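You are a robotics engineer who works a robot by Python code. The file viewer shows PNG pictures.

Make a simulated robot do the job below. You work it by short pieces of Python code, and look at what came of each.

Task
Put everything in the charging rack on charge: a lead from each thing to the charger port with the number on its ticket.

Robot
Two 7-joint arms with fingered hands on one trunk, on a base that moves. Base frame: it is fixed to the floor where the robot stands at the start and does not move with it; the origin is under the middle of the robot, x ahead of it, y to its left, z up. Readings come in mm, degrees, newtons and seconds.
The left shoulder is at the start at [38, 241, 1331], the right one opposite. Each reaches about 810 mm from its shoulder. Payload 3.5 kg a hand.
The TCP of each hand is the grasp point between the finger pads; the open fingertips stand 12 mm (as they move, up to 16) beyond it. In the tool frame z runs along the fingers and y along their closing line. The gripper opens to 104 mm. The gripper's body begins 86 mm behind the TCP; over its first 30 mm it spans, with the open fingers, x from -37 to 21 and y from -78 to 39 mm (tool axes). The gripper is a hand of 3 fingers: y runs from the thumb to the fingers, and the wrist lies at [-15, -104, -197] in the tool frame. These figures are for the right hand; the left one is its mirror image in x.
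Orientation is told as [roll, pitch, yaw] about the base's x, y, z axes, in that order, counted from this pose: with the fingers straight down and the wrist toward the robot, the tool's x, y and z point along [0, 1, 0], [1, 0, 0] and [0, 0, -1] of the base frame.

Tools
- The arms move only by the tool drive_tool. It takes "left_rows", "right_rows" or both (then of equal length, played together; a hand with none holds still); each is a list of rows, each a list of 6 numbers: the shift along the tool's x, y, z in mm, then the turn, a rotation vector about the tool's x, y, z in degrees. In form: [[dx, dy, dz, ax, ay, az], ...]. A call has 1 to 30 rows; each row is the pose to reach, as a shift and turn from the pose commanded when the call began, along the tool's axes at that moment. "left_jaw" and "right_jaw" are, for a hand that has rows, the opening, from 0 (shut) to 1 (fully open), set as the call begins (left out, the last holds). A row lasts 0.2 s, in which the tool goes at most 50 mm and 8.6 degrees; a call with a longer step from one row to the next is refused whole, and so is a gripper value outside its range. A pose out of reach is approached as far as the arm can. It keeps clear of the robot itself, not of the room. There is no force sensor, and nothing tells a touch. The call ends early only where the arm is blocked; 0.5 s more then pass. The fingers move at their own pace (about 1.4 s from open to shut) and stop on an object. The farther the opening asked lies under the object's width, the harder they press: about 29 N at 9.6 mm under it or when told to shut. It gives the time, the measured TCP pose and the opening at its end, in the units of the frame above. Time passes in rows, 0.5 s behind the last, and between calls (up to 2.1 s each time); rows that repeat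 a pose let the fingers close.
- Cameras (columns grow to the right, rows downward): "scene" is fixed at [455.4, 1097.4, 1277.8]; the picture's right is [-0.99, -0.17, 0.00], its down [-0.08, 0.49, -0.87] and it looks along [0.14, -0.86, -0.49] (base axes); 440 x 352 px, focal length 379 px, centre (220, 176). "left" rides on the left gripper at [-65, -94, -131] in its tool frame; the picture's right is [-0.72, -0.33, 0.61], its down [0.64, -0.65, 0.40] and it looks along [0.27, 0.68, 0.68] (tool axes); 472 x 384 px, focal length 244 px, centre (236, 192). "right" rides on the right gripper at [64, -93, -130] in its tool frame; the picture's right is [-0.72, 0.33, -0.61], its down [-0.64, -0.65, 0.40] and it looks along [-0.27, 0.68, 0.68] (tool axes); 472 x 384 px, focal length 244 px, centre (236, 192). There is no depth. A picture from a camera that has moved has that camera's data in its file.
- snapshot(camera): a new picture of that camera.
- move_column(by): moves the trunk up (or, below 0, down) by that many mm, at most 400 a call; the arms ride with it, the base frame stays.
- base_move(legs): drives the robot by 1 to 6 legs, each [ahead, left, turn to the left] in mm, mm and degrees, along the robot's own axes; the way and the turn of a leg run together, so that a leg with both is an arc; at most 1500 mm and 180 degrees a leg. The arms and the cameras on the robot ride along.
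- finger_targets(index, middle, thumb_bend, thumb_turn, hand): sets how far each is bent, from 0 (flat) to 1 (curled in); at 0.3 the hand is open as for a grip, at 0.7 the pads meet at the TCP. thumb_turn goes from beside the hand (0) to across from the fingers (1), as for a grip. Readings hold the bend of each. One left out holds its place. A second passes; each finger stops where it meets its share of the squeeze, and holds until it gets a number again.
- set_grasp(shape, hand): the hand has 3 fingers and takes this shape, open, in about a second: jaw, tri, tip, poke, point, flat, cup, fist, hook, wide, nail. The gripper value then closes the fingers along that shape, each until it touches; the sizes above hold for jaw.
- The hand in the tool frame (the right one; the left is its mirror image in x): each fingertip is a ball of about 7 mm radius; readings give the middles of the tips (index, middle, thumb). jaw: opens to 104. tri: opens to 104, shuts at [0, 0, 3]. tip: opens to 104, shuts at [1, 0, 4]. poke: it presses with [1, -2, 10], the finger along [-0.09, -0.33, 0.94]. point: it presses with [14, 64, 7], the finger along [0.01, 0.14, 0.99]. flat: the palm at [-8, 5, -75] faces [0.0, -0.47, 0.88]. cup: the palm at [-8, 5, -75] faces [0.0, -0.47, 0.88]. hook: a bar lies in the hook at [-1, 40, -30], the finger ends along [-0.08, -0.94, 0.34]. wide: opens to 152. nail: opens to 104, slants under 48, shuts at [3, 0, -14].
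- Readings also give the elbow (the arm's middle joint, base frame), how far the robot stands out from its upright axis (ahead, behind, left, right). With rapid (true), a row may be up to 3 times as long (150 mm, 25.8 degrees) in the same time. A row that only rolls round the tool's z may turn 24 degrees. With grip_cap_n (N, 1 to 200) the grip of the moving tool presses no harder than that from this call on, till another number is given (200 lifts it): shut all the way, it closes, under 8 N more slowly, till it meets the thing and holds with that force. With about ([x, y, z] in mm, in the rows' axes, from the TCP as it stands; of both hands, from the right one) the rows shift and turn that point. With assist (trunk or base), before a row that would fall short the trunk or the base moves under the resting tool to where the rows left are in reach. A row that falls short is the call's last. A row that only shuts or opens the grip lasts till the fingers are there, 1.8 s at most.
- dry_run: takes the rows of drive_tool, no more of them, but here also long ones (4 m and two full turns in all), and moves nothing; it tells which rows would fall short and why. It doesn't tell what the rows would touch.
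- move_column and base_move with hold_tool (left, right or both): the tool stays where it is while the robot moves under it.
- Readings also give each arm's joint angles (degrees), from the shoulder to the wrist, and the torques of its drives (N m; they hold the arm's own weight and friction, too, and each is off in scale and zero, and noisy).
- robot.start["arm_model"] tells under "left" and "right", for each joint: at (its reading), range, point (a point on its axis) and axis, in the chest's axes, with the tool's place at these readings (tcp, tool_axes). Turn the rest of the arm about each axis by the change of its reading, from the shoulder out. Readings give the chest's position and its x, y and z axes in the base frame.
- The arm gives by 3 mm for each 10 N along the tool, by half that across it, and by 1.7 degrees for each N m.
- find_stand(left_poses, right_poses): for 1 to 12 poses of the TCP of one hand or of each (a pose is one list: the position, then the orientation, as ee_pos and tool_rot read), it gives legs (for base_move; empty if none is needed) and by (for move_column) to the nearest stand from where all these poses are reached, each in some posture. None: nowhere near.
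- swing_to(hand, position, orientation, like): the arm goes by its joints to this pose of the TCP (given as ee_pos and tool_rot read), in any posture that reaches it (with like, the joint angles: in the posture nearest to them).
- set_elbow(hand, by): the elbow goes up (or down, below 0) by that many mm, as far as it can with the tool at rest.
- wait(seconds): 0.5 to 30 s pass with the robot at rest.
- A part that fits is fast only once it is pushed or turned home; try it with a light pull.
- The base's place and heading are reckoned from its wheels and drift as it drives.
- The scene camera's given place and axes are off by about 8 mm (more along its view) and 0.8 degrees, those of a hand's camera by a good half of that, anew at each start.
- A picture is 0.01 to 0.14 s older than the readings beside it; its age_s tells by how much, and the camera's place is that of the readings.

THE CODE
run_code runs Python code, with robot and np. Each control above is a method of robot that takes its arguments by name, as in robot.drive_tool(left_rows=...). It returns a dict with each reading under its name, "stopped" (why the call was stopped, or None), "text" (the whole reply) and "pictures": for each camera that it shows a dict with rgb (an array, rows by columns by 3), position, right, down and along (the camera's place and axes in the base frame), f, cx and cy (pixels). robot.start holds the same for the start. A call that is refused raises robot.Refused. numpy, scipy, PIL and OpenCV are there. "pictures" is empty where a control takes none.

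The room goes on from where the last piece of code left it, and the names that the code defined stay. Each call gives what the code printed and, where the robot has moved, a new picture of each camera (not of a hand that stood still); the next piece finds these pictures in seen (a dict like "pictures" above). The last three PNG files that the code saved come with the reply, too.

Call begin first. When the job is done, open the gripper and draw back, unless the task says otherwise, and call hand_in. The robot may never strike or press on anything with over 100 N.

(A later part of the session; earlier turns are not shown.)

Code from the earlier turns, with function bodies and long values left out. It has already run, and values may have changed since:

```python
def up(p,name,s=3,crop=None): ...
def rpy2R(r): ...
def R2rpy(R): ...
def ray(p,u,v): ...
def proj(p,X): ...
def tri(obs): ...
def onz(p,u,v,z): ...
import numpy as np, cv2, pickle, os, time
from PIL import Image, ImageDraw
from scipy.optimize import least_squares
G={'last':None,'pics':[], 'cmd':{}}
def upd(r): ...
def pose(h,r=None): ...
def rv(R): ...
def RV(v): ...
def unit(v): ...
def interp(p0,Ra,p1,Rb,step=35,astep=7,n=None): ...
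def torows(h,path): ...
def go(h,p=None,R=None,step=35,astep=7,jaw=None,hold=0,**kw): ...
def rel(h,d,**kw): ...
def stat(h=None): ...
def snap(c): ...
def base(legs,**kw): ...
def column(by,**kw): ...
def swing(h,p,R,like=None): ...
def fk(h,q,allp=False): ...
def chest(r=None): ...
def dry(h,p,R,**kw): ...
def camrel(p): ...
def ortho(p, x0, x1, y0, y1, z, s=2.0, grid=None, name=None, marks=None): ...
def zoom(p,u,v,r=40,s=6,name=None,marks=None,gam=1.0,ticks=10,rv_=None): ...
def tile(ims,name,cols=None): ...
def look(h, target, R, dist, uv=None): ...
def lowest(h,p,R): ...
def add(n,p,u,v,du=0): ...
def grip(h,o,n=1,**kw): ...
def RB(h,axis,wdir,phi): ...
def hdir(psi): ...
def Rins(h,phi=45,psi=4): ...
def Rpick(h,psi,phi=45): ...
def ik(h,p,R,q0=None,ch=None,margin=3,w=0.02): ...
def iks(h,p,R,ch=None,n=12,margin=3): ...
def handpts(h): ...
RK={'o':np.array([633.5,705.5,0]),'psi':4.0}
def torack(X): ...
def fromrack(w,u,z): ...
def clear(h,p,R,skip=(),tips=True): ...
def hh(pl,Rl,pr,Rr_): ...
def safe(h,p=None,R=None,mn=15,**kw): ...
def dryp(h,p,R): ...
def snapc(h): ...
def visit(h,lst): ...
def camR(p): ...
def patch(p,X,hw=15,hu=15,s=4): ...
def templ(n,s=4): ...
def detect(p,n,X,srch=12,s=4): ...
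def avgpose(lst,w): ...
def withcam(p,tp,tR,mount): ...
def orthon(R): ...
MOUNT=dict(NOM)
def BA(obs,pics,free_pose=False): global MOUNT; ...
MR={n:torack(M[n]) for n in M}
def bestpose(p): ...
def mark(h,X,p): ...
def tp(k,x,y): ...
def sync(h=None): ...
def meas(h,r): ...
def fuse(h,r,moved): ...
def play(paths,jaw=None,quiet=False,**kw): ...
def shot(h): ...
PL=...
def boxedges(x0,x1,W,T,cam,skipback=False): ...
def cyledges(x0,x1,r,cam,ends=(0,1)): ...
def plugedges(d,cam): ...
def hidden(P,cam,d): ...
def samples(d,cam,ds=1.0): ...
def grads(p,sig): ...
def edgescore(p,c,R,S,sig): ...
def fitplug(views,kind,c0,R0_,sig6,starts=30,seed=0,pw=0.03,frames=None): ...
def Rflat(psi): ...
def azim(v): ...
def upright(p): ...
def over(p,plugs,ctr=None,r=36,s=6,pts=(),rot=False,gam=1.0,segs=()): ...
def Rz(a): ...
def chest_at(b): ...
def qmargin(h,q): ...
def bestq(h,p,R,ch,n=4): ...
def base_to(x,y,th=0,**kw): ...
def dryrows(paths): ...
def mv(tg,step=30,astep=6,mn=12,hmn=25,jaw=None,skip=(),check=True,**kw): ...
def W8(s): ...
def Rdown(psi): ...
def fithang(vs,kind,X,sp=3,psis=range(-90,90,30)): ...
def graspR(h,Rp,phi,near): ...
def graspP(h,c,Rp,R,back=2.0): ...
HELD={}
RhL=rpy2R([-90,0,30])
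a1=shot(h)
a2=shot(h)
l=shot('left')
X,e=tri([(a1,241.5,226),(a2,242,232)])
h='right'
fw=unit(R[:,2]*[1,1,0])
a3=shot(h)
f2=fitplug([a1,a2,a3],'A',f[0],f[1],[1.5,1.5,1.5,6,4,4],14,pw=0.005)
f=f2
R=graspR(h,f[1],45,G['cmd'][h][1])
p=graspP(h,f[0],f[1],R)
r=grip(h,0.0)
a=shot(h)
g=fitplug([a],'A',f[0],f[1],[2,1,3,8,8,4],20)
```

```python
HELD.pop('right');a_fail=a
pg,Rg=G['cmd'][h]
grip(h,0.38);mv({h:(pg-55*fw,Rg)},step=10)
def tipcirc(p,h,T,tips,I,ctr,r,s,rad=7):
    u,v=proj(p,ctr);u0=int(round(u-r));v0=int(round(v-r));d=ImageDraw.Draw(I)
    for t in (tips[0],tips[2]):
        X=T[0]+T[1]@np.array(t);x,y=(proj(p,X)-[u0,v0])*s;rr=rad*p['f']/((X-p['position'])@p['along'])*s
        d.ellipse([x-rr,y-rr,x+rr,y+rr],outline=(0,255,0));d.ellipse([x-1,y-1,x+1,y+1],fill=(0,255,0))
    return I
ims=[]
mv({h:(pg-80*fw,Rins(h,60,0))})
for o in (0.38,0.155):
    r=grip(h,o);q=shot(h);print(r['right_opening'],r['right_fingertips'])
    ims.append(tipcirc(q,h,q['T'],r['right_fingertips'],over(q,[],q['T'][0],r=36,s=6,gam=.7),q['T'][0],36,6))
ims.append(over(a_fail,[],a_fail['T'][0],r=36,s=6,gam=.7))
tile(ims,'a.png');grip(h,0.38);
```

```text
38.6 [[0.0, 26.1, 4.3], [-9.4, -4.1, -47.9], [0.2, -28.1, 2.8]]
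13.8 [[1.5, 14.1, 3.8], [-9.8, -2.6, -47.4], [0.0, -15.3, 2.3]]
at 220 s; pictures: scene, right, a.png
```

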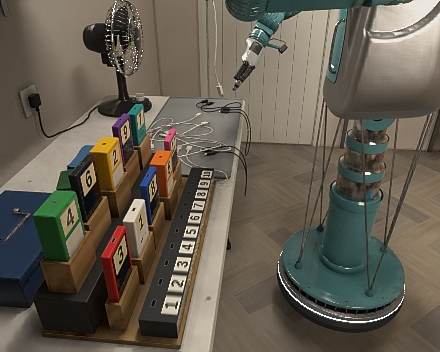

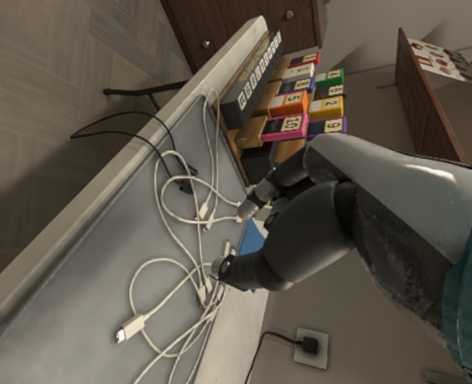

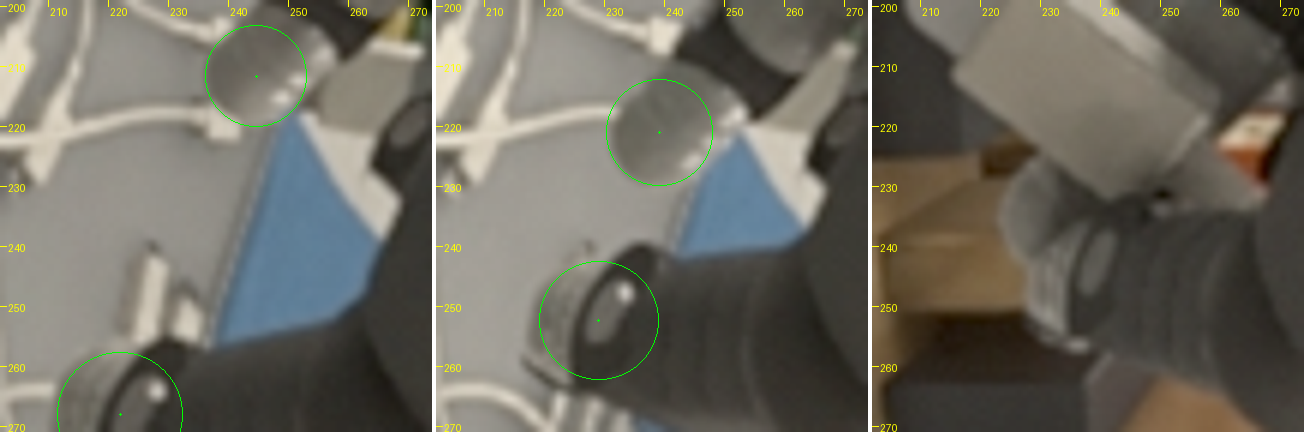

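```python
lib10=r'''
SG={'right':1,'left':-1};OT={'right':'left','left':'right'}
def Rdown(psi): return np.array([[0,0,-1.],hdir(psi+90),hdir(psi)]).T
def heldw(h,T=None):
    t,R=T or G['cmd'][h];k,c,Rp=HELD[h];return k,t+R@c,R@Rp
def grip(h,o,n=1,**kw):
    c=G['cmd'][h]; return play({h:[c]*n},{h:o},**kw)
def graspR(h,Rp,phi,near,kind='A'):
    if kind=='B': return RB(h,Rp[:,0],near[:,1],phi)
    Rs=[RB(h,Rp[:,0],k*Rp[:,1],phi) for k in(1,-1)]
    return min(Rs,key=lambda R:np.linalg.norm(rv(R.T@near)))
PAD={'right':np.array([0.9,0,3.1]),'left':np.array([-0.9,0,2.6])}
def graspP(h,c,Rp,R,back=2.0): return c-back*Rp[:,0]-R@PAD[h]
def fithang(vs,kind,X,sp=3,psis=range(-90,90,30),tilt=12):
    if kind=='B': psis=[0,0]
    k=0 if kind=='B' else 1
    res=[fitplug(vs,kind,X,Rdown(ps),[sp,sp,sp,12*k,tilt,tilt],14,seed=i,pw=0.01) for i,ps in enumerate(psis)]
    c,R,sc=max(res,key=lambda r:r[2])
    return fitplug(vs,kind,c,R,[1.5,1.5,1.5,6*k,4,4],14,pw=0.005)
def viewpose(h,X,psi,d=70,up_=50):
    return X+Rz(psi)@np.array([-d,SG[h]*10,up_]),Rins(h,45,psi)
def lowtip(p,q,X,rad=75):
    d=np.abs(cv2.GaussianBlur(p['rgb'].astype(np.float32),(0,0),1.2)-cv2.GaussianBlur(q['rgb'].astype(np.float32),(0,0),1.2)).max(2)
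    m=(d>11).astype(np.uint8);m=cv2.morphologyEx(m,cv2.MORPH_OPEN,np.ones((4,4),np.uint8));m=cv2.morphologyEx(m,cv2.MORPH_CLOSE,np.ones((7,7),np.uint8))
    u=proj(p,X);dn=unit(proj(p,X-[0,0,10])-u)
    n,lab,stt,cen=cv2.connectedComponentsWithStats(m)
    ok=[i for i in range(1,n) if stt[i,4]>60 and np.linalg.norm(cen[i]-u)<rad]
    if not ok: return None
    ys,xs=np.nonzero(np.isin(lab,ok));P=np.c_[xs,ys]+.5;s=P@dn;P=P[s>s.max()-27]
    return P.mean(0)
def locate(h,kind,X,psis,diff=True,wait=2):
    o=OT[h];vs=[];obs=[]
    for ps in psis:
        mv({h:viewpose(h,X,ps)});W8(wait);p=shot(h);vs.append(p)
        if diff:
            c=G['cmd'][o];go(o,c[0]+[0,0,36],step=6);q=shot(h);go(o,c[0],step=6);W8(wait);p=shot(h);vs[-1]=p
            t=lowtip(p,q,X)
            if t is not None: obs.append((p,*t))
    if diff and len(obs)>=2:
        X,e=tri(obs);print('diff',X,e)
    f=fithang(vs,kind,X,3.5);print(kind,f[0],'axis',f[1][:,0],'face az',round((azim(f[1][:,2])+90)%180-90,1),f[2])
    return f,vs
def inhand(h,T,c,R):
    cc=T[1].T@(c-T[0]);RR=T[1].T@R;a=RR[:,0];n=np.array([-SG[h]*a[2],0,SG[h]*a[0]]);n/=np.linalg.norm(n)
    d=cc-PAD[h];w=RR[:,1]*np.sign(RR[1,1])
    return dict(fwd=round(float(d@a),1),y=round(float(d[1]),1),n=round(float(d@n),1),phi=round(float(np.degrees(np.arctan2(a[2],SG[h]*a[0]))),1),skew=round(float(np.degrees(a[1])),1),roll=round(float(np.degrees(w@n)),1))
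'''
open('/workdir/lib10.py','w').write(lib10); exec(lib10)
mv({'right':([570,-80,960],Rins('right',45,10))})
mv({'left':([660,-30,1420],Rz(-30)@RhL)},astep=3);W8(3)
f,vs=locate('right','A',np.array([660,-10,909.]),(50,-25))
tile([over(p,[('A',f[0],f[1])],r=30,s=7) for p in vs],'a.png')
```

```text
diff [621.53  -6.78 933.65] [14.61, 17.58]
A [625.91  -5.97 932.48] axis [ 0.16 -0.21 -0.96] face az -5.6 1.99
at 247 s; pictures: scene, right, left, a.png
```

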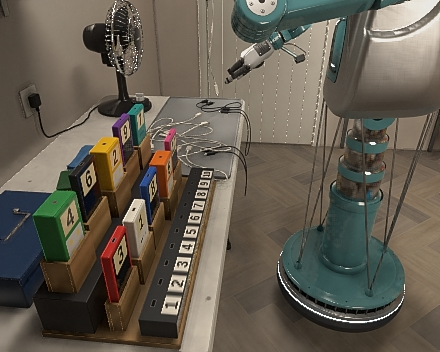

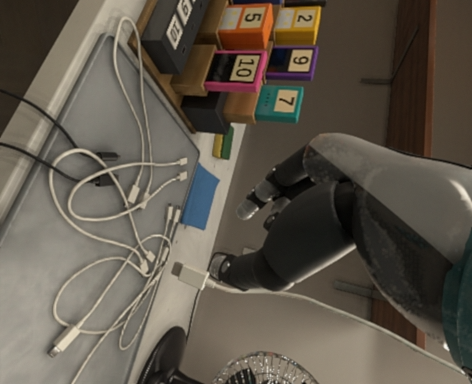

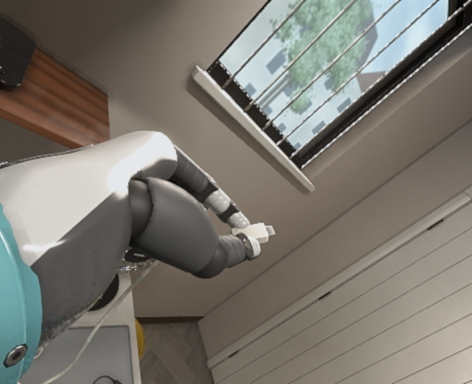

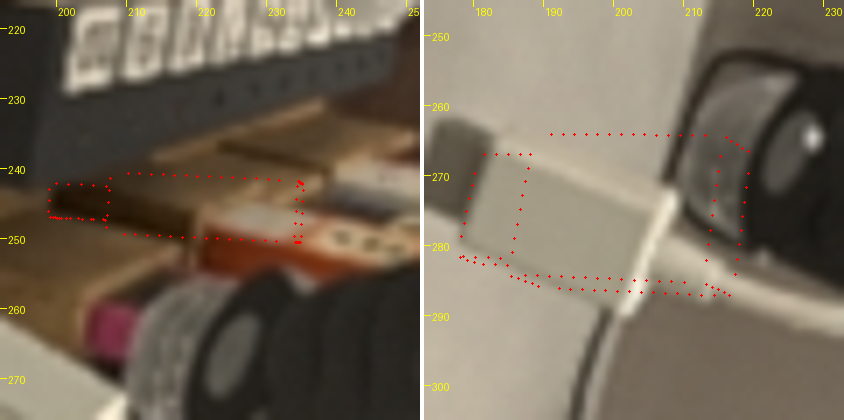

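```python
tile([zoom(p,200,265,60,4,ticks=10) for p in vs],'a.png')
```

```text
at 247 s; pictures: a.png
```

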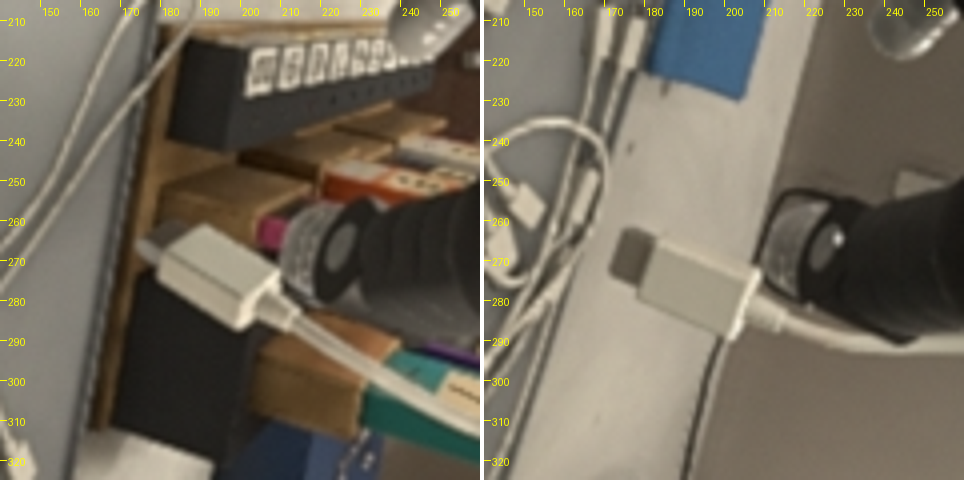

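```python
X,e=tri([(vs[0],194.5,274.5),(vs[1],193.5,277)]);print(X,e)
f=fithang(vs,'A',X,1.5,(-20,10,40));print(f[0],f[1][:,0],azim(f[1][:,2]),f[2])
ims=[over(p,[('A',f[0],f[1])],r=26,s=6) for p in vs]
h='right';R=graspR(h,f[1],45,Rins(h,45,0));p=graspP(h,f[0],f[1],R);fw=unit(R[:,2]*[1,1,0])
mv({h:(p-45*fw,R)},jaw={h:0.34});mv({h:(p,R)},step=8);W8(1);a=shot(h)
g=fitplug([a],'A',f[0],f[1],[1.5,1.5,1.5,6,3,3],20);print(inhand(h,a['T'],f[0],f[1]),inhand(h,a['T'],g[0],g[1]),g[2])
ims.append(over(a,[('A',g[0],g[1])],r=26,s=6))
tile(ims,'a.png')
```

```text
[658.03 -10.02 912.6 ] [0.08, 0.08]
[657.4   -9.62 913.04] [-0.22  0.13 -0.97] 26.213460823884198 2.98
{'fwd': 1.5, 'y': 0.4, 'n': 0.6, 'phi': 45.0, 'skew': 0.1, 'roll': 0.0} {'fwd': 1.7, 'y': 0.4, 'n': 0.7, 'phi': 45.5, 'skew': -0.9, 'roll': 3.8} 3.33
at 252 s; pictures: scene, right, a.png
```

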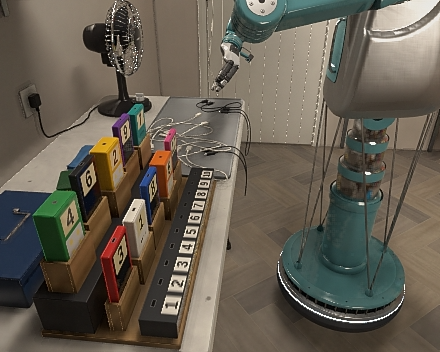

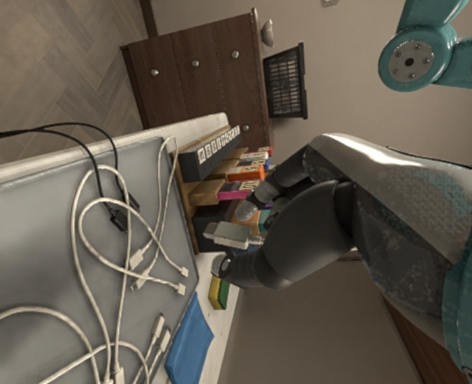

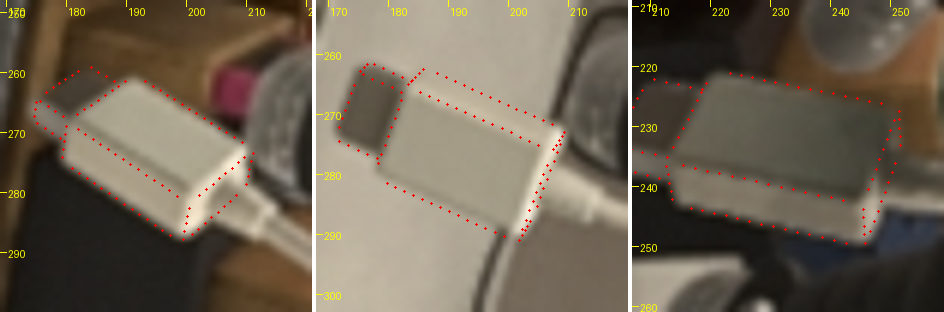

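```python
PL['A'].update(W=16,L=24.7,T=7.8,tw=12,tl=8.3);PL['C'].update(W=12.3,L=24.7,T=7.6,tw=8.2,tl=5.8)
ims=[]
for cap in (4,12,200):
    r=grip(h,0.0,grip_cap_n=cap);W8(1.5);a=shot(h);print(cap,G['last']['right_opening'],G['last']['right_fingertips'])
    g=fitplug([a],'A',g[0],g[1],[1.5,.4,1.5,6,5,3],20);print(inhand(h,a['T'],g[0],g[1]),g[2])
    ims.append(over(a,[('A',g[0],g[1])],r=30,s=6,gam=.7))
    if G['last']['right_opening']<9: break
tile(ims,'a.png')
```

```text
4 9.6 [[0.2, 12.9, 3.2], [-9.4, -3.4, -54.8], [0.6, -14.3, 2.3]]
{'fwd': 2.8, 'y': 0.1, 'n': 2.7, 'phi': 43.7, 'skew': -3.1, 'roll': 2.5} 1.99
12 7.2 [[-0.6, 11.7, 6.1], [-7.6, -1.4, -58.1], [0.3, -12.6, 2.8]]
{'fwd': 3.2, 'y': 0.2, 'n': 2.8, 'phi': 43.0, 'skew': -4.9, 'roll': 4.5} 2.18
at 257 s; pictures: scene, right, a.png
```

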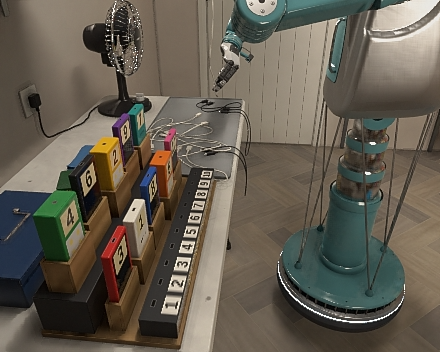

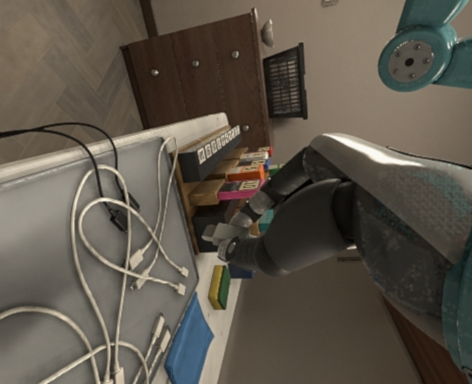

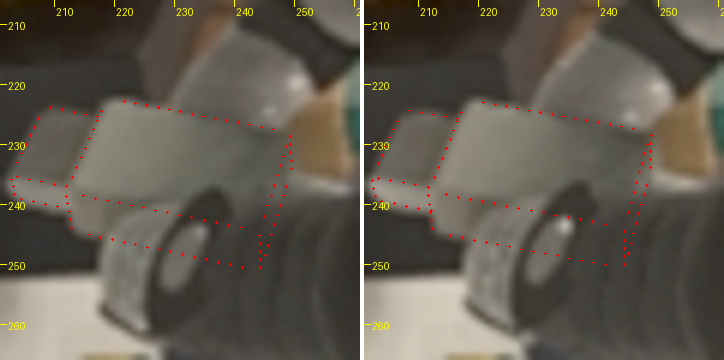

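```python
HELD[h]=('A',a['T'][1].T@(g[0]-a['T'][0]),a['T'][1].T@g[1])
mv({'left':[([670,70,1340],RhL),([680,130,1200],Rpick('left',-100,45)),([680,110,1090],Rpick('left',-150,45)),([690,50,1060],Rins('left',45,0))],
    'right':[([660,-60,930],Rins('right',45,10)),([670,-150,980],Rins('right',45,0)),([680,-150,1040],Rins('right',45,0)),([670,-60,1040],Rins('right',45,0))]},step=20)
l=shot('left');r_=shot('right');stat()
tile([over(p,[heldw(k,q['T'])],r=30,s=6,gam=.8) for k,q in(('left',l),('right',r_)) for p in (l,r_)],'a.png',2)
```

```text
Traceback (most recent call last):
  File "code50", line 3, in <module>
    mv({'left':[([670,70,1340],RhL),([680,130,1200],Rpick('left',-100,45)),([680,110,1090],Rpick('left',-150,45)),([690,50,1060],Rins('left',45,0))],
    ~~^^^^^^^^^^^^^^^^^^^^^^^^^^^^^^^^^^^^^^^^^^^^^^^^^^^^^^^^^^^^^^^^^^^^^^^^^^^^^^^^^^^^^^^^^^^^^^^^^^^^^^^^^^^^^^^^^^^^^^^^^^^^^^^^^^^^^^^^^^^^^^^
Exception: hands 13
at 257 s; pictures: none, as the robot has not moved
```

```python
mv({'left':[([670,70,1340],RhL),([680,130,1200],Rpick('left',-100,45)),([680,120,1090],Rpick('left',-150,45)),([690,65,1050],Rins('left',45,-20))],
    'right':[([660,-60,930],Rins('right',45,10)),([670,-150,980],Rins('right',45,0)),([680,-150,1040],Rins('right',45,0)),([690,-65,1050],Rins('right',45,20))]},step=20)
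l=shot('left');r_=shot('right');stat()
tile([over(p,[heldw(k,q['T'])],r=30,s=6,gam=.8) for k,q in(('left',l),('right',r_)) for p in (l,r_)],'a.png',2)
```

```text
left [ 691.7   66.  1050.4] [  45.1    0.1 -110.3] open 7.0 err [0.97 0.57 0.23] [ 0.03 -0.07 -0.17] q [ 49.  41. -34. 115.  80. -66. -76.]
right [ 690.3  -65.9 1051.9] [-44.5   0.1 109.7] open 7.2 err [ 0.18 -0.54  1.15] [-0.16  0.26 -0.18] q [ 90.  40. -88. 112.  77. -35. -50.]
base [185.3, -48.2, -0.3] chest [224.7, -48.2, 1232.5] [0.9942, -0.0029, -0.1071] out [525.0, 240.0, 504.0, 474.0] t 266.6
at 267 s; pictures: scene, right, left, a.png
```

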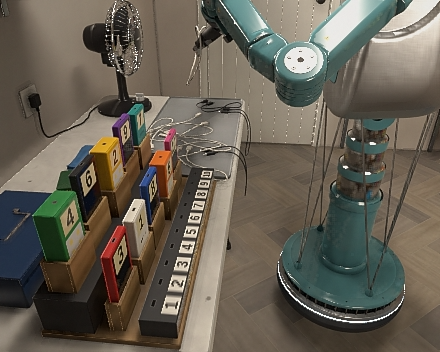

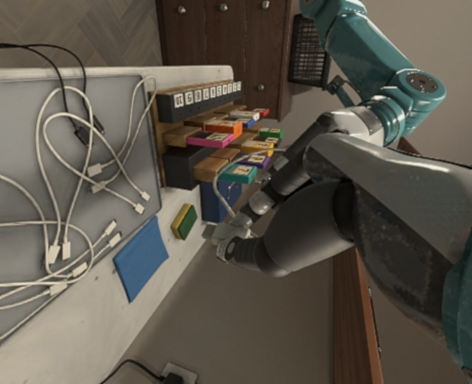

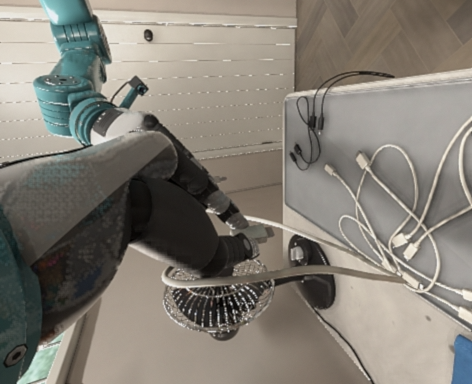

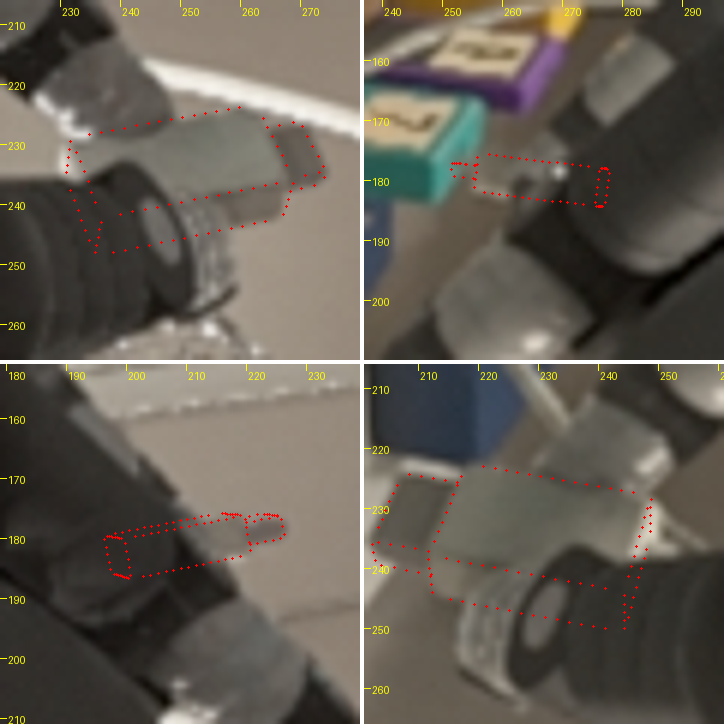

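```python
lib11=r'''
USED=set()
def port(n): return fromrack(*MR[n])
def reloc(views,srch=12,names=None,verbose=True):
    for sr in (srch,4):
        obs=[]
        for p in views:
            for n in (names or MR):
                if n in USED: continue
                d=detect(p,n,port(n),sr)
                if d and d[1]>0.6: obs.append((p,n,d[0],d[2]-port(n)))
        if len(obs)<2: print('reloc: too few',len(obs));return False
        if sr==srch:
            D=np.array([o[3][:2] for o in obs]);cnt=(np.linalg.norm(D[:,None]-D[None],axis=-1)<4).sum(1);m=D[cnt.argmax()];obs=[o for o,d in zip(obs,D) if np.linalg.norm(d-m)<5]
        o0,p0=RK['o'].copy(),RK['psi'];uc=np.mean([MR[o[1]][1] for o in obs])
        def setx(x):
            c=o0-uc*hdir(p0+90)+np.array([x[0],x[1],0]);RK['psi']=p0+x[2];RK['o']=c+uc*hdir(RK['psi']+90);RK['o'][2]=o0[2]+x[3]
        def res(x):
            setx(x);return np.r_[np.concatenate([proj(p,port(n))-uv for p,n,uv,_ in obs])/0.4,x[0]/15,x[1]/15,x[2]/0.6,RK['o'][2]/0.5]
        s=least_squares(res,np.zeros(4),loss='soft_l1');setx(s.x)
        e=np.linalg.norm(s.fun[:-4].reshape(-1,2),axis=1)*.4
        if verbose: print('reloc n',len(obs),'shift',s.x,'err med/max',np.median(e).round(2),e.max().round(2))
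    return True
def refit(h,ims=None,other=None):
    vs=[shot(h)];fr=[vs[0]['T']]
    if other is not None: vs.append(other);fr.append(vs[0]['T'])
    k,c,R=HELD[h];kk=0 if k=='B' else 1
    g=fitplug(vs,k,c,R,[1,.3 if other is None else .8,.8,3*kk,4,2],14,frames=fr)
    HELD[h]=(k,g[0],g[1]);print(h,inhand(h,(np.zeros(3),np.eye(3)),g[0],g[1]),g[2],'open',G['last'][h+'_opening'])
    if ims is not None: ims+=[over(v,[heldw(h,fr[0])],r=28,s=6,gam=.8) for v in vs]
    return vs[0]
def tippos(h,T=None):
    k,c,R=heldw(h,T);return c+R[:,0]*(PL[k]['L']/2+PL[k]['tl'])
def inspose(h,n,dz,off=(0,0),psi=None):
    """TCP pose that puts the held plug's tip dz above socket n, upright; off=(w,u)"""
    k,c,Rp=HELD[h];ps=RK['psi'] if psi is None else psi
    Rs=[Rdown(a)@Rp.T for a in (ps,ps+180)];R=min(Rs,key=lambda R:np.linalg.norm(rv(R.T@Rins(h,45,ps))))
    if k=='B':
        R_=Rins(h,45,ps);a=R_@Rp[:,0];ax=np.cross(a,[0,0,-1]);R=RV(unit(ax+1e-12)*np.degrees(np.arcsin(np.linalg.norm(ax))))@R_
    tip=fromrack(MR[n][0]+off[0],MR[n][1]+off[1],MR[n][2]+dz)
    return tip-R@(c+Rp[:,0]*(PL[k]['L']/2+PL[k]['tl'])),R
'''
open('/workdir/lib11.py','w').write(lib11); exec(lib11)
grip('right',0.0,grip_cap_n=20);W8(1);ims=[];refit('right',ims);refit('left',ims);tile(ims,'a.png')
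mv({'left':([600,100,1080],Rins('left',45,4)),'right':([600,-170,1080],Rins('right',45,4))})
base_to(185,340);stat()
l=shot('left');r_=shot('right');reloc([l,r_])
```

```text
right {'fwd': 4.0, 'y': 0.1, 'n': 3.2, 'phi': 42.6, 'skew': -3.7, 'roll': 5.7} 1.62 open 7.5
left {'fwd': 3.9, 'y': 0.1, 'n': 1.6, 'phi': 45.2, 'skew': -0.9, 'roll': 3.2} 1.7 open 7.0
Traceback (most recent call last):
  File "code52", line 46, in <module>
    mv({'left':([600,100,1080],Rins('left',45,4)),'right':([600,-170,1080],Rins('right',45,4))})
    ~~^^^^^^^^^^^^^^^^^^^^^^^^^^^^^^^^^^^^^^^^^^^^^^^^^^^^^^^^^^^^^^^^^^^^^^^^^^^^^^^^^^^^^^^^^^
Exception: dry: left hand would fall short: row 5 (row 5: joint 4 at its end (1 is at the shoulder); short by 13.0 mm and 3.0 degrees; the last pose is in reach with the trunk moved by 50.0 mm; with assist the robot looks for a place from which the rows are in reach)
at 269 s; pictures: scene, a.png
```

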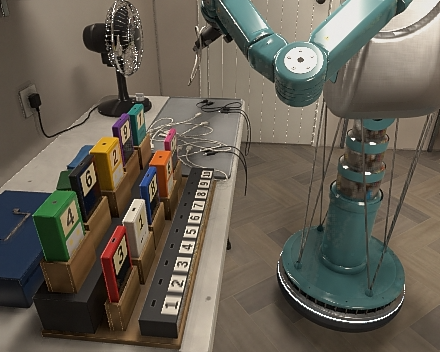

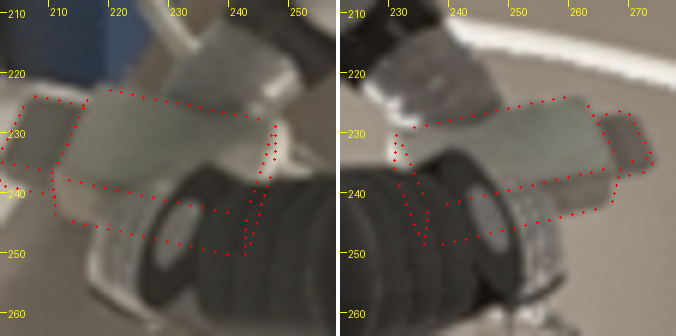

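```python
mv({'left':([665,100,1070],Rins('left',45,4)),'right':([665,-170,1070],Rins('right',45,4))})
base([[-60,0,0],[0,390,0]]);stat()
l=shot('left');r_=shot('right');reloc([l,r_])
```

```text
left [ 606.   491.  1070.7] [ 45.   -0.2 -85.7] open 7.0 err [0. 0. 0.] [0. 0. 0.] q [ 45.  46. -32. 133.  55. -71. -39.]
right [ 607.7  222.7 1068.9] [-45.1  -0.1  94.3] open 7.5 err [0. 0. 0.] [0. 0. 0.] q [ 88.  59. -83. 129.  62. -41. -29.]
base [127.0, 340.6, 0.1] chest [165.0, 341.7, 1232.9] [0.9943, 0.0005, -0.107] out [497.0, 240.0, 521.0, 547.0] t 274.0
reloc n 14 shift [-0.63  2.54  0.3  -0.22] err med/max 0.41 0.67
reloc n 14 shift [-0.   -0.    0.01  0.01] err med/max 0.4 0.66
at 274 s; pictures: scene, right, left
```

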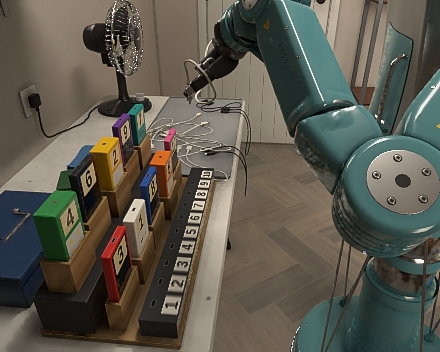

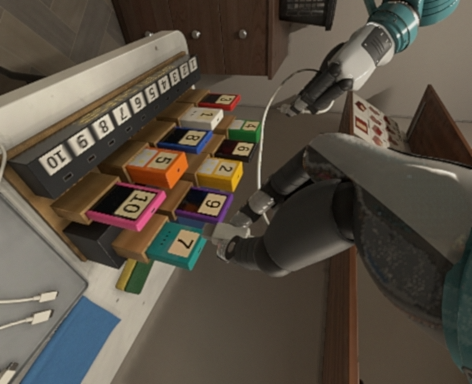

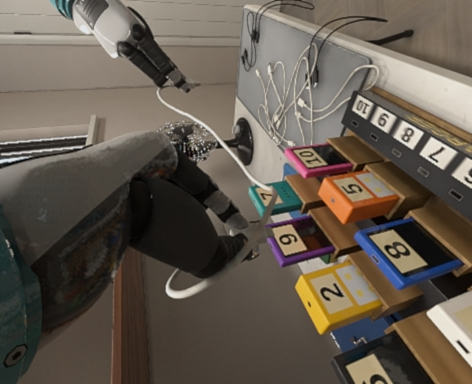

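```python
lib12=r'''
def los(cam,X,h,p,R):
    P=handpts(h);Q=p+P[:,:3]@R.T;d=X-cam;L=np.linalg.norm(d);d/=L
    t=np.clip((Q-cam)@d,0,L-12);return float((np.linalg.norm(Q-cam-t[:,None]*d,axis=1)-P[:,3]).min())
def obspose(o,X,other,minel=18,maxel=40,zmin=0):
    best=None;s=SG[o]
    for phi in (45,55,65):
      for dps in (-15,0,15,30):
        R=Rins(o,phi,RK['psi']+s*dps)
        for D in (230,270,320):
          for uv in ((200,150),(170,170),(200,110),(160,130),(150,200),(230,130)):
            p=look(o,X,R,D,(uv[0] if s>0 else 472-uv[0],uv[1]));cam=p+R@MOUNT[o][0];el=np.degrees(np.arcsin(unit(cam-X)[2]))
            if not minel<el<maxel or p[2]<zmin: continue
            c=clear(o,p,R)[0];d=hh(p,R,*other) if o=='left' else hh(*other,p,R)
            if c<45 or d<45 or los(cam,X,OT[o],*other)<4: continue
            az=s*(azim(X-cam)-RK['psi']);sc=-D/40-abs(az-58)/12-abs(el-28)/10+min(d,80)/40-abs(dps)/25
            if best is None or sc>best[0]: best=(sc,p,R,el,az,D,c,d)
    print('obs',best[1],[round(float(x)) for x in best[3:]]);return best[1],best[2]
def pin(p,n,srch=3):
    """shift the camera so that the socket is seen where it is predicted"""
    d=detect(p,n,port(n),srch)
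    if not d or d[1]<0.55: print('no socket in',p['cam'],d and round(d[1],2));return p
    X=port(n);o,r=ray(p,*d[0]);v=X-o;sh=v-r*(v@r);q=dict(p);q['position']=p['position']+sh;q['pinshift']=sh;return q
def measure(h,n,name='a.png',obs=True,dopin=True,sig=(1.5,1.5,1.5,3,3,3)):
    vs=[shot(h)]+([shot(OT[h])] if obs else [])
    T=vs[0]['T'];k,c,R=heldw(h,T)
    if dopin: vs=[pin(p,n) for p in vs]
    sig=list(sig)
    if k=='B':sig[3]=0
    g=fitplug(vs,k,c,R,sig,20);tip=g[0]+g[1][:,0]*(PL[k]['L']/2+PL[k]['tl']);e=torack(tip)-MR[n]
    Rr=Rz(-RK['psi'])@g[1];a=Rr[:,0];wd=Rr[:,1]*np.sign(Rr[1,1])
    print(n,'tip(w,u,z)',e,'pred',torack(tippos(h,T))-MR[n],'lean(w,u) %.1f %.1f yaw %.1f'%(np.degrees(a[0]),-np.degrees(a[1]),np.degrees(-wd[0])),'sc',g[2],'pins',[v.get('pinshift',np.zeros(1)).round(1) for v in vs])
    if name: tile([over(v,[(k,g[0],g[1])],port(n)+[0,0,14],r=30 if v['cam']==h else 24,s=7 if v['cam']==h else 9,pts=[port(n)],rot=True,gam=.75) for v in vs],name)
    return g,vs
def adopt(h,g):
    t,R=G['cmd'][h];HELD[h]=(HELD[h][0],R.T@(g[0]-t),R.T@g[1])
'''
open('/workdir/lib12.py','w').write(lib12); exec(lib12)
h,n='left','d10';ps=inspose(h,n,12);ob=obspose('right',port(n),ps)
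mv({h:[(ps[0]+[-30,30,90],ps[1]),(ps[0]+[0,0,30],ps[1])],'right':[(ob[0]+[0,-30,50],ob[1]),ob]},step=20)
mv({h:ps},step=8,mn=0);W8(1);g,vs=measure(h,n);stat()
```

```text
obs [764.32 195.88 971.84] [30, 68, 270, 48, 52]
no socket in left 0.12
d10 tip(w,u,z) [ 0.37  0.1  12.14] pred [-0.21  0.15 12.26] lean(w,u) 0.3 -0.1 yaw -0.1 sc 1.9 pins [array([0.]), array([ 0.4, -0.1, -0. ])]
left [706.  315.6 939. ] [ 44.8  -1.1 -88.8] open 6.9 err [-0.32  0.1   0.39] [-0.09  0.06  0.11] q [ 50.  14. -53.  92.  34. -51. -47.]
right [764.6 194.9 971.9] [-35.1   0.   93.9] open 6.7 err [ 0.07 -0.18 -0.06] [ 0.08 -0.02 -0.08] q [ 82.  38. -83.  76. 102. -40. -80.]
base [127.0, 341.0, 0.1] chest [164.3, 339.8, 1233.2] [0.9943, 0.0005, -0.1062] out [652.0, 240.0, 362.0, 471.0] t 279.2
at 279 s; pictures: scene, right, left, a.png
```

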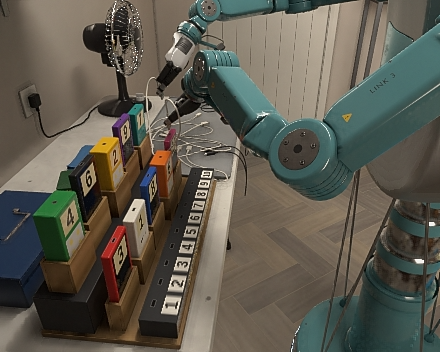

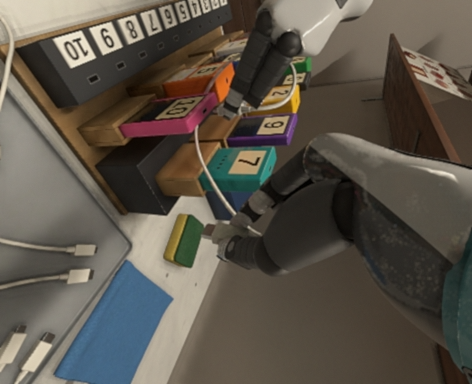

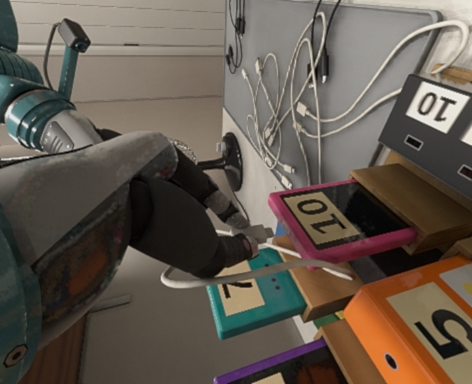

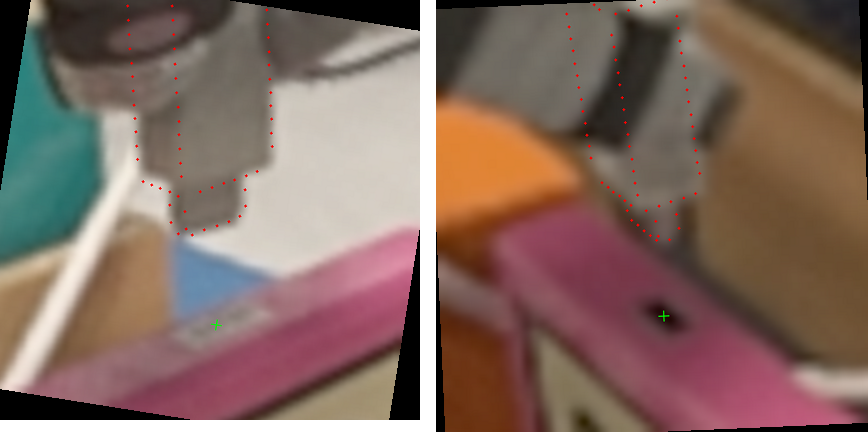

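```python
lib13=r'''
def wrench(h,dt):
    c,C=chest();q=G['last'][h+'_joint angles'];pp,RR,pts,axs=fk(h,q,True)
    J=np.array([np.cross(a,pp-t)/1000 for a,t in zip(axs,pts)]);return -C@np.linalg.lstsq(J,dt,rcond=None)[0]
def push(h,n,dzs,off=(0,0),t0=None):
    out=[]
    for dz in dzs:
        p,R=inspose(h,n,dz,off);r=go(h,p,R,step=1.5)
        t=np.array(r[h+'_joint torques']);t0=t if t0 is None else t0
        print('dz',dz,'err',(G['meas'][h][0]-p).round(1),'F',wrench(h,t-t0).round(1),'open',r[h+'_opening'])
    return t0
'''
open('/workdir/lib13.py','w').write(lib13); exec(lib13)
adopt(h,g);G['contact'][h]=True
t0=push(h,n,[4,2,0,-1.5,-3]);g,vs=measure(h,n,dopin=False)
```

```text
dz 4 err [-0.5 -0.1 -0.1] F [0. 0. 0.] open 6.9
dz 2 err [0.3 0.3 0.6] F [ 0.8 -0.2 -0.4] open 6.9
dz 0 err [ 0.1 -0.1  0.8] F [-2.3  2.3  2.4] open 6.9
dz -1.5 err [-0.4 -0.5  2.2] F [-1.   1.6  2.9] open 6.9
dz -3 err [-0.2 -0.6  1.8] F [ 1.1 -1.9  3.3] open 7.1
d10 tip(w,u,z) [-0.2  -0.87  0.02] pred [ 0.06  0.64 -1.41] lean(w,u) 0.0 -1.4 yaw -0.4 sc 1.79 pins [array([0.]), array([0.])]
at 283 s; pictures: scene, left, a.png
```

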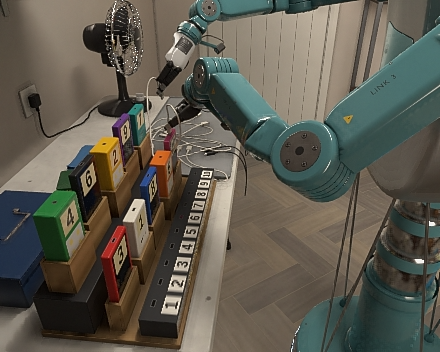

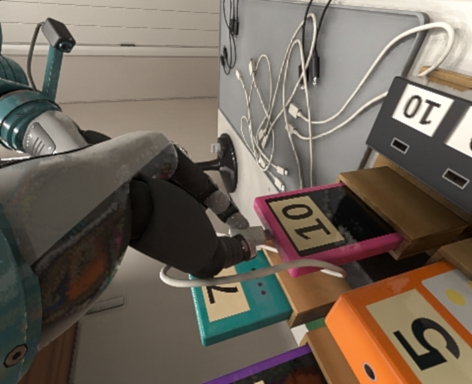

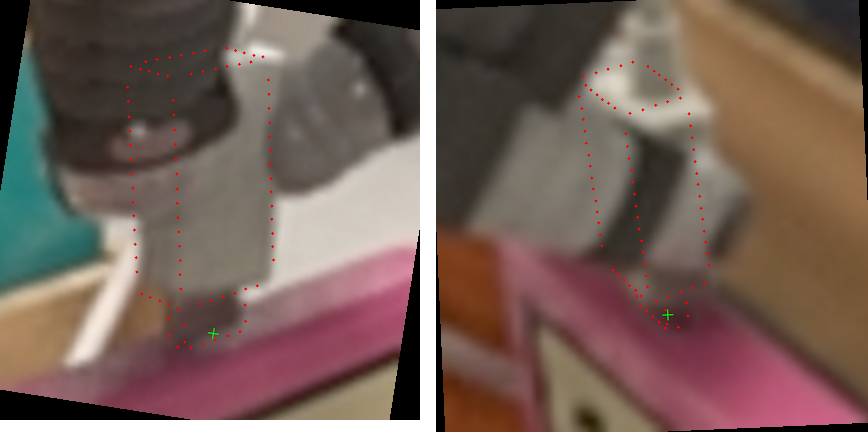

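```python
push(h,n,[2]);t0=push(h,n,[2,0,-1.5,-3,-4.5],(0,1.1));g,vs=measure(h,n,dopin=False)
```

```text
dz 2 err [ 0.9 -0.   0. ] F [0. 0. 0.] open 7.1
dz 2 err [-0.1 -1.2 -0.4] F [0. 0. 0.] open 7.1
dz 0 err [-1.2 -1.3  0.9] F [ 2.3 -1.8  0.4] open 7.1
dz -1.5 err [-1.3 -2.3  1.1] F [ 0.8 -0.1  2.1] open 7.1
dz -3 err [-1.6 -2.9  1.7] F [ 1.4 -0.8  2.8] open 7.1
dz -4.5 err [-0.3 -2.   2.5] F [ 0.9 -1.7  4.8] open 7.1
d10 tip(w,u,z) [-0.48  0.58 -1.29] pred [-0.36  3.1  -2.15] lean(w,u) 0.7 -2.0 yaw 0.7 sc 1.72 pins [array([0.]), array([0.])]
at 288 s; pictures: scene, a.png
```

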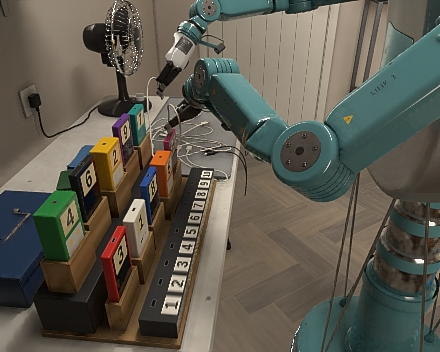

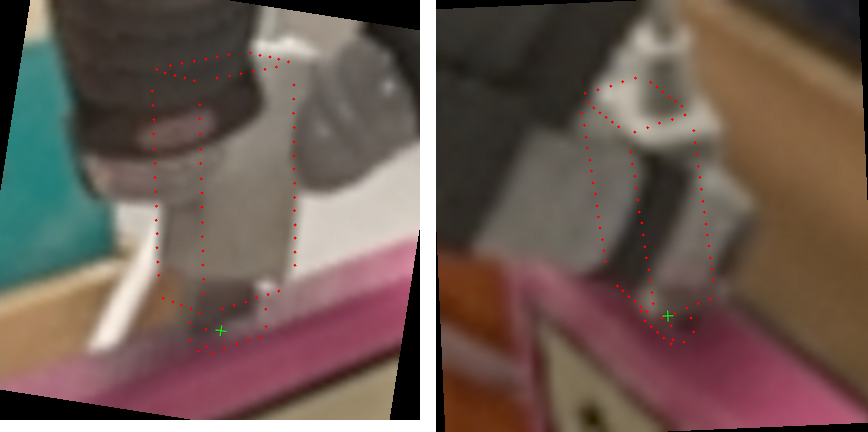

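```python
def push(h,n,dzs,off=(0,0),t0=None):
    for dz in dzs:
        p,R=inspose(h,n,dz,off);r=go(h,p,R,step=1.5)
        t=np.array(r[h+'_joint torques']);t0=t if t0 is None else t0
        print('dz',dz,'err',(G['meas'][h][0]-p).round(1),rv(G['meas'][h][1]@R.T).round(1),'F',wrench(h,t-t0).round(1),'open',r[h+'_opening'])
    return t0
push(h,n,[-6,-7.5,-9],(0,0.3),t0)
l=shot('left');r_=shot('right')
tile([over(l,[],port(n)+[0,0,12],r=30,s=7,pts=[port(n)],rot=True,gam=.75),over(r_,[],port(n)+[0,0,12],r=24,s=9,pts=[port(n)],rot=True,gam=.75)],'a.png')
```

```text
dz -6 err [-0.7 -3.4  3.3] [-0.1 -0.1 -0.3] F [ 3.6 -4.9  4.3] open 7.1
dz -7.5 err [-2.  -3.4  4.1] [-0.2 -0.3 -0.3] F [ 0.3 -1.8  8.7] open 6.8
dz -9 err [-2.1 -3.5  5.4] [-0.2 -0.3 -0.3] F [ 3.7 -5.2  7.3] open 6.8
at 289 s; pictures: scene, a.png
```

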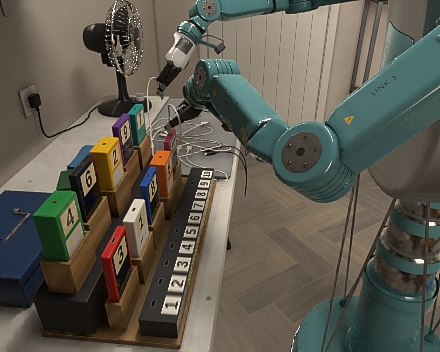

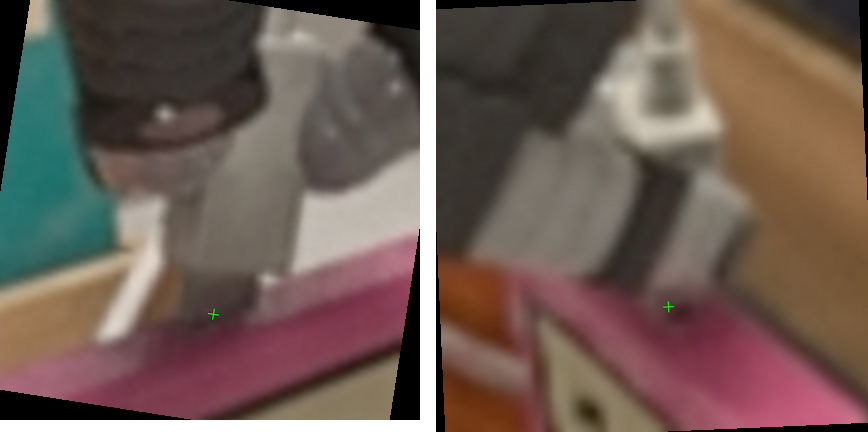

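```python
push(h,n,[-4,0,6]);G['contact'][h]=False
push(h,n,[8]);g,vs=measure(h,n,dopin=False,name=None)
print(inhand(h,vs[0]['T'],g[0],g[1]))
ims=[over(v,[('C',g[0],g[1])],port(n)+[0,0,10],r=22 if v['cam']==h else 16,s=10 if v['cam']==h else 14,rot=True,gam=.75,segs=[(fromrack(MR[n][0]+a*2.7,MR[n][1]+b*5.7,MR[n][2]),fromrack(MR[n][0]+c*2.7,MR[n][1]+d*5.7,MR[n][2])) for a,b,c,d in[(1,1,1,-1),(1,-1,-1,-1),(-1,-1,-1,1),(-1,1,1,1)]]) for v in vs]
tile(ims,'a.png')
```

```text
dz -4 err [-2.  -3.5  1.7] [-0.  -0.  -0.3] F [0. 0. 0.] open 6.7
dz 0 err [0.  1.3 0.4] [ 0.3  0.1 -0.1] F [-1.1  3.3 -3.3] open 6.7
dz 6 err [-0.5 -1.   0.2] [ 0.2  0.1 -0.2] F [-1.4  3.2 -3. ] open 6.7
dz 8 err [ 0.4 -0.8 -1.1] [ 0.2  0.1 -0.2] F [0. 0. 0.] open 6.7
d10 tip(w,u,z) [ 0.38 -2.    8.16] pred [0.23 0.34 7.41] lean(w,u) -0.2 -2.3 yaw -0.4 sc 1.66 pins [array([0.]), array([0.])]
{'fwd': 3.4, 'y': -1.5, 'n': 2.2, 'phi': 45.2, 'skew': -3.3, 'roll': 2.7}
at 293 s; pictures: scene, left, a.png
```

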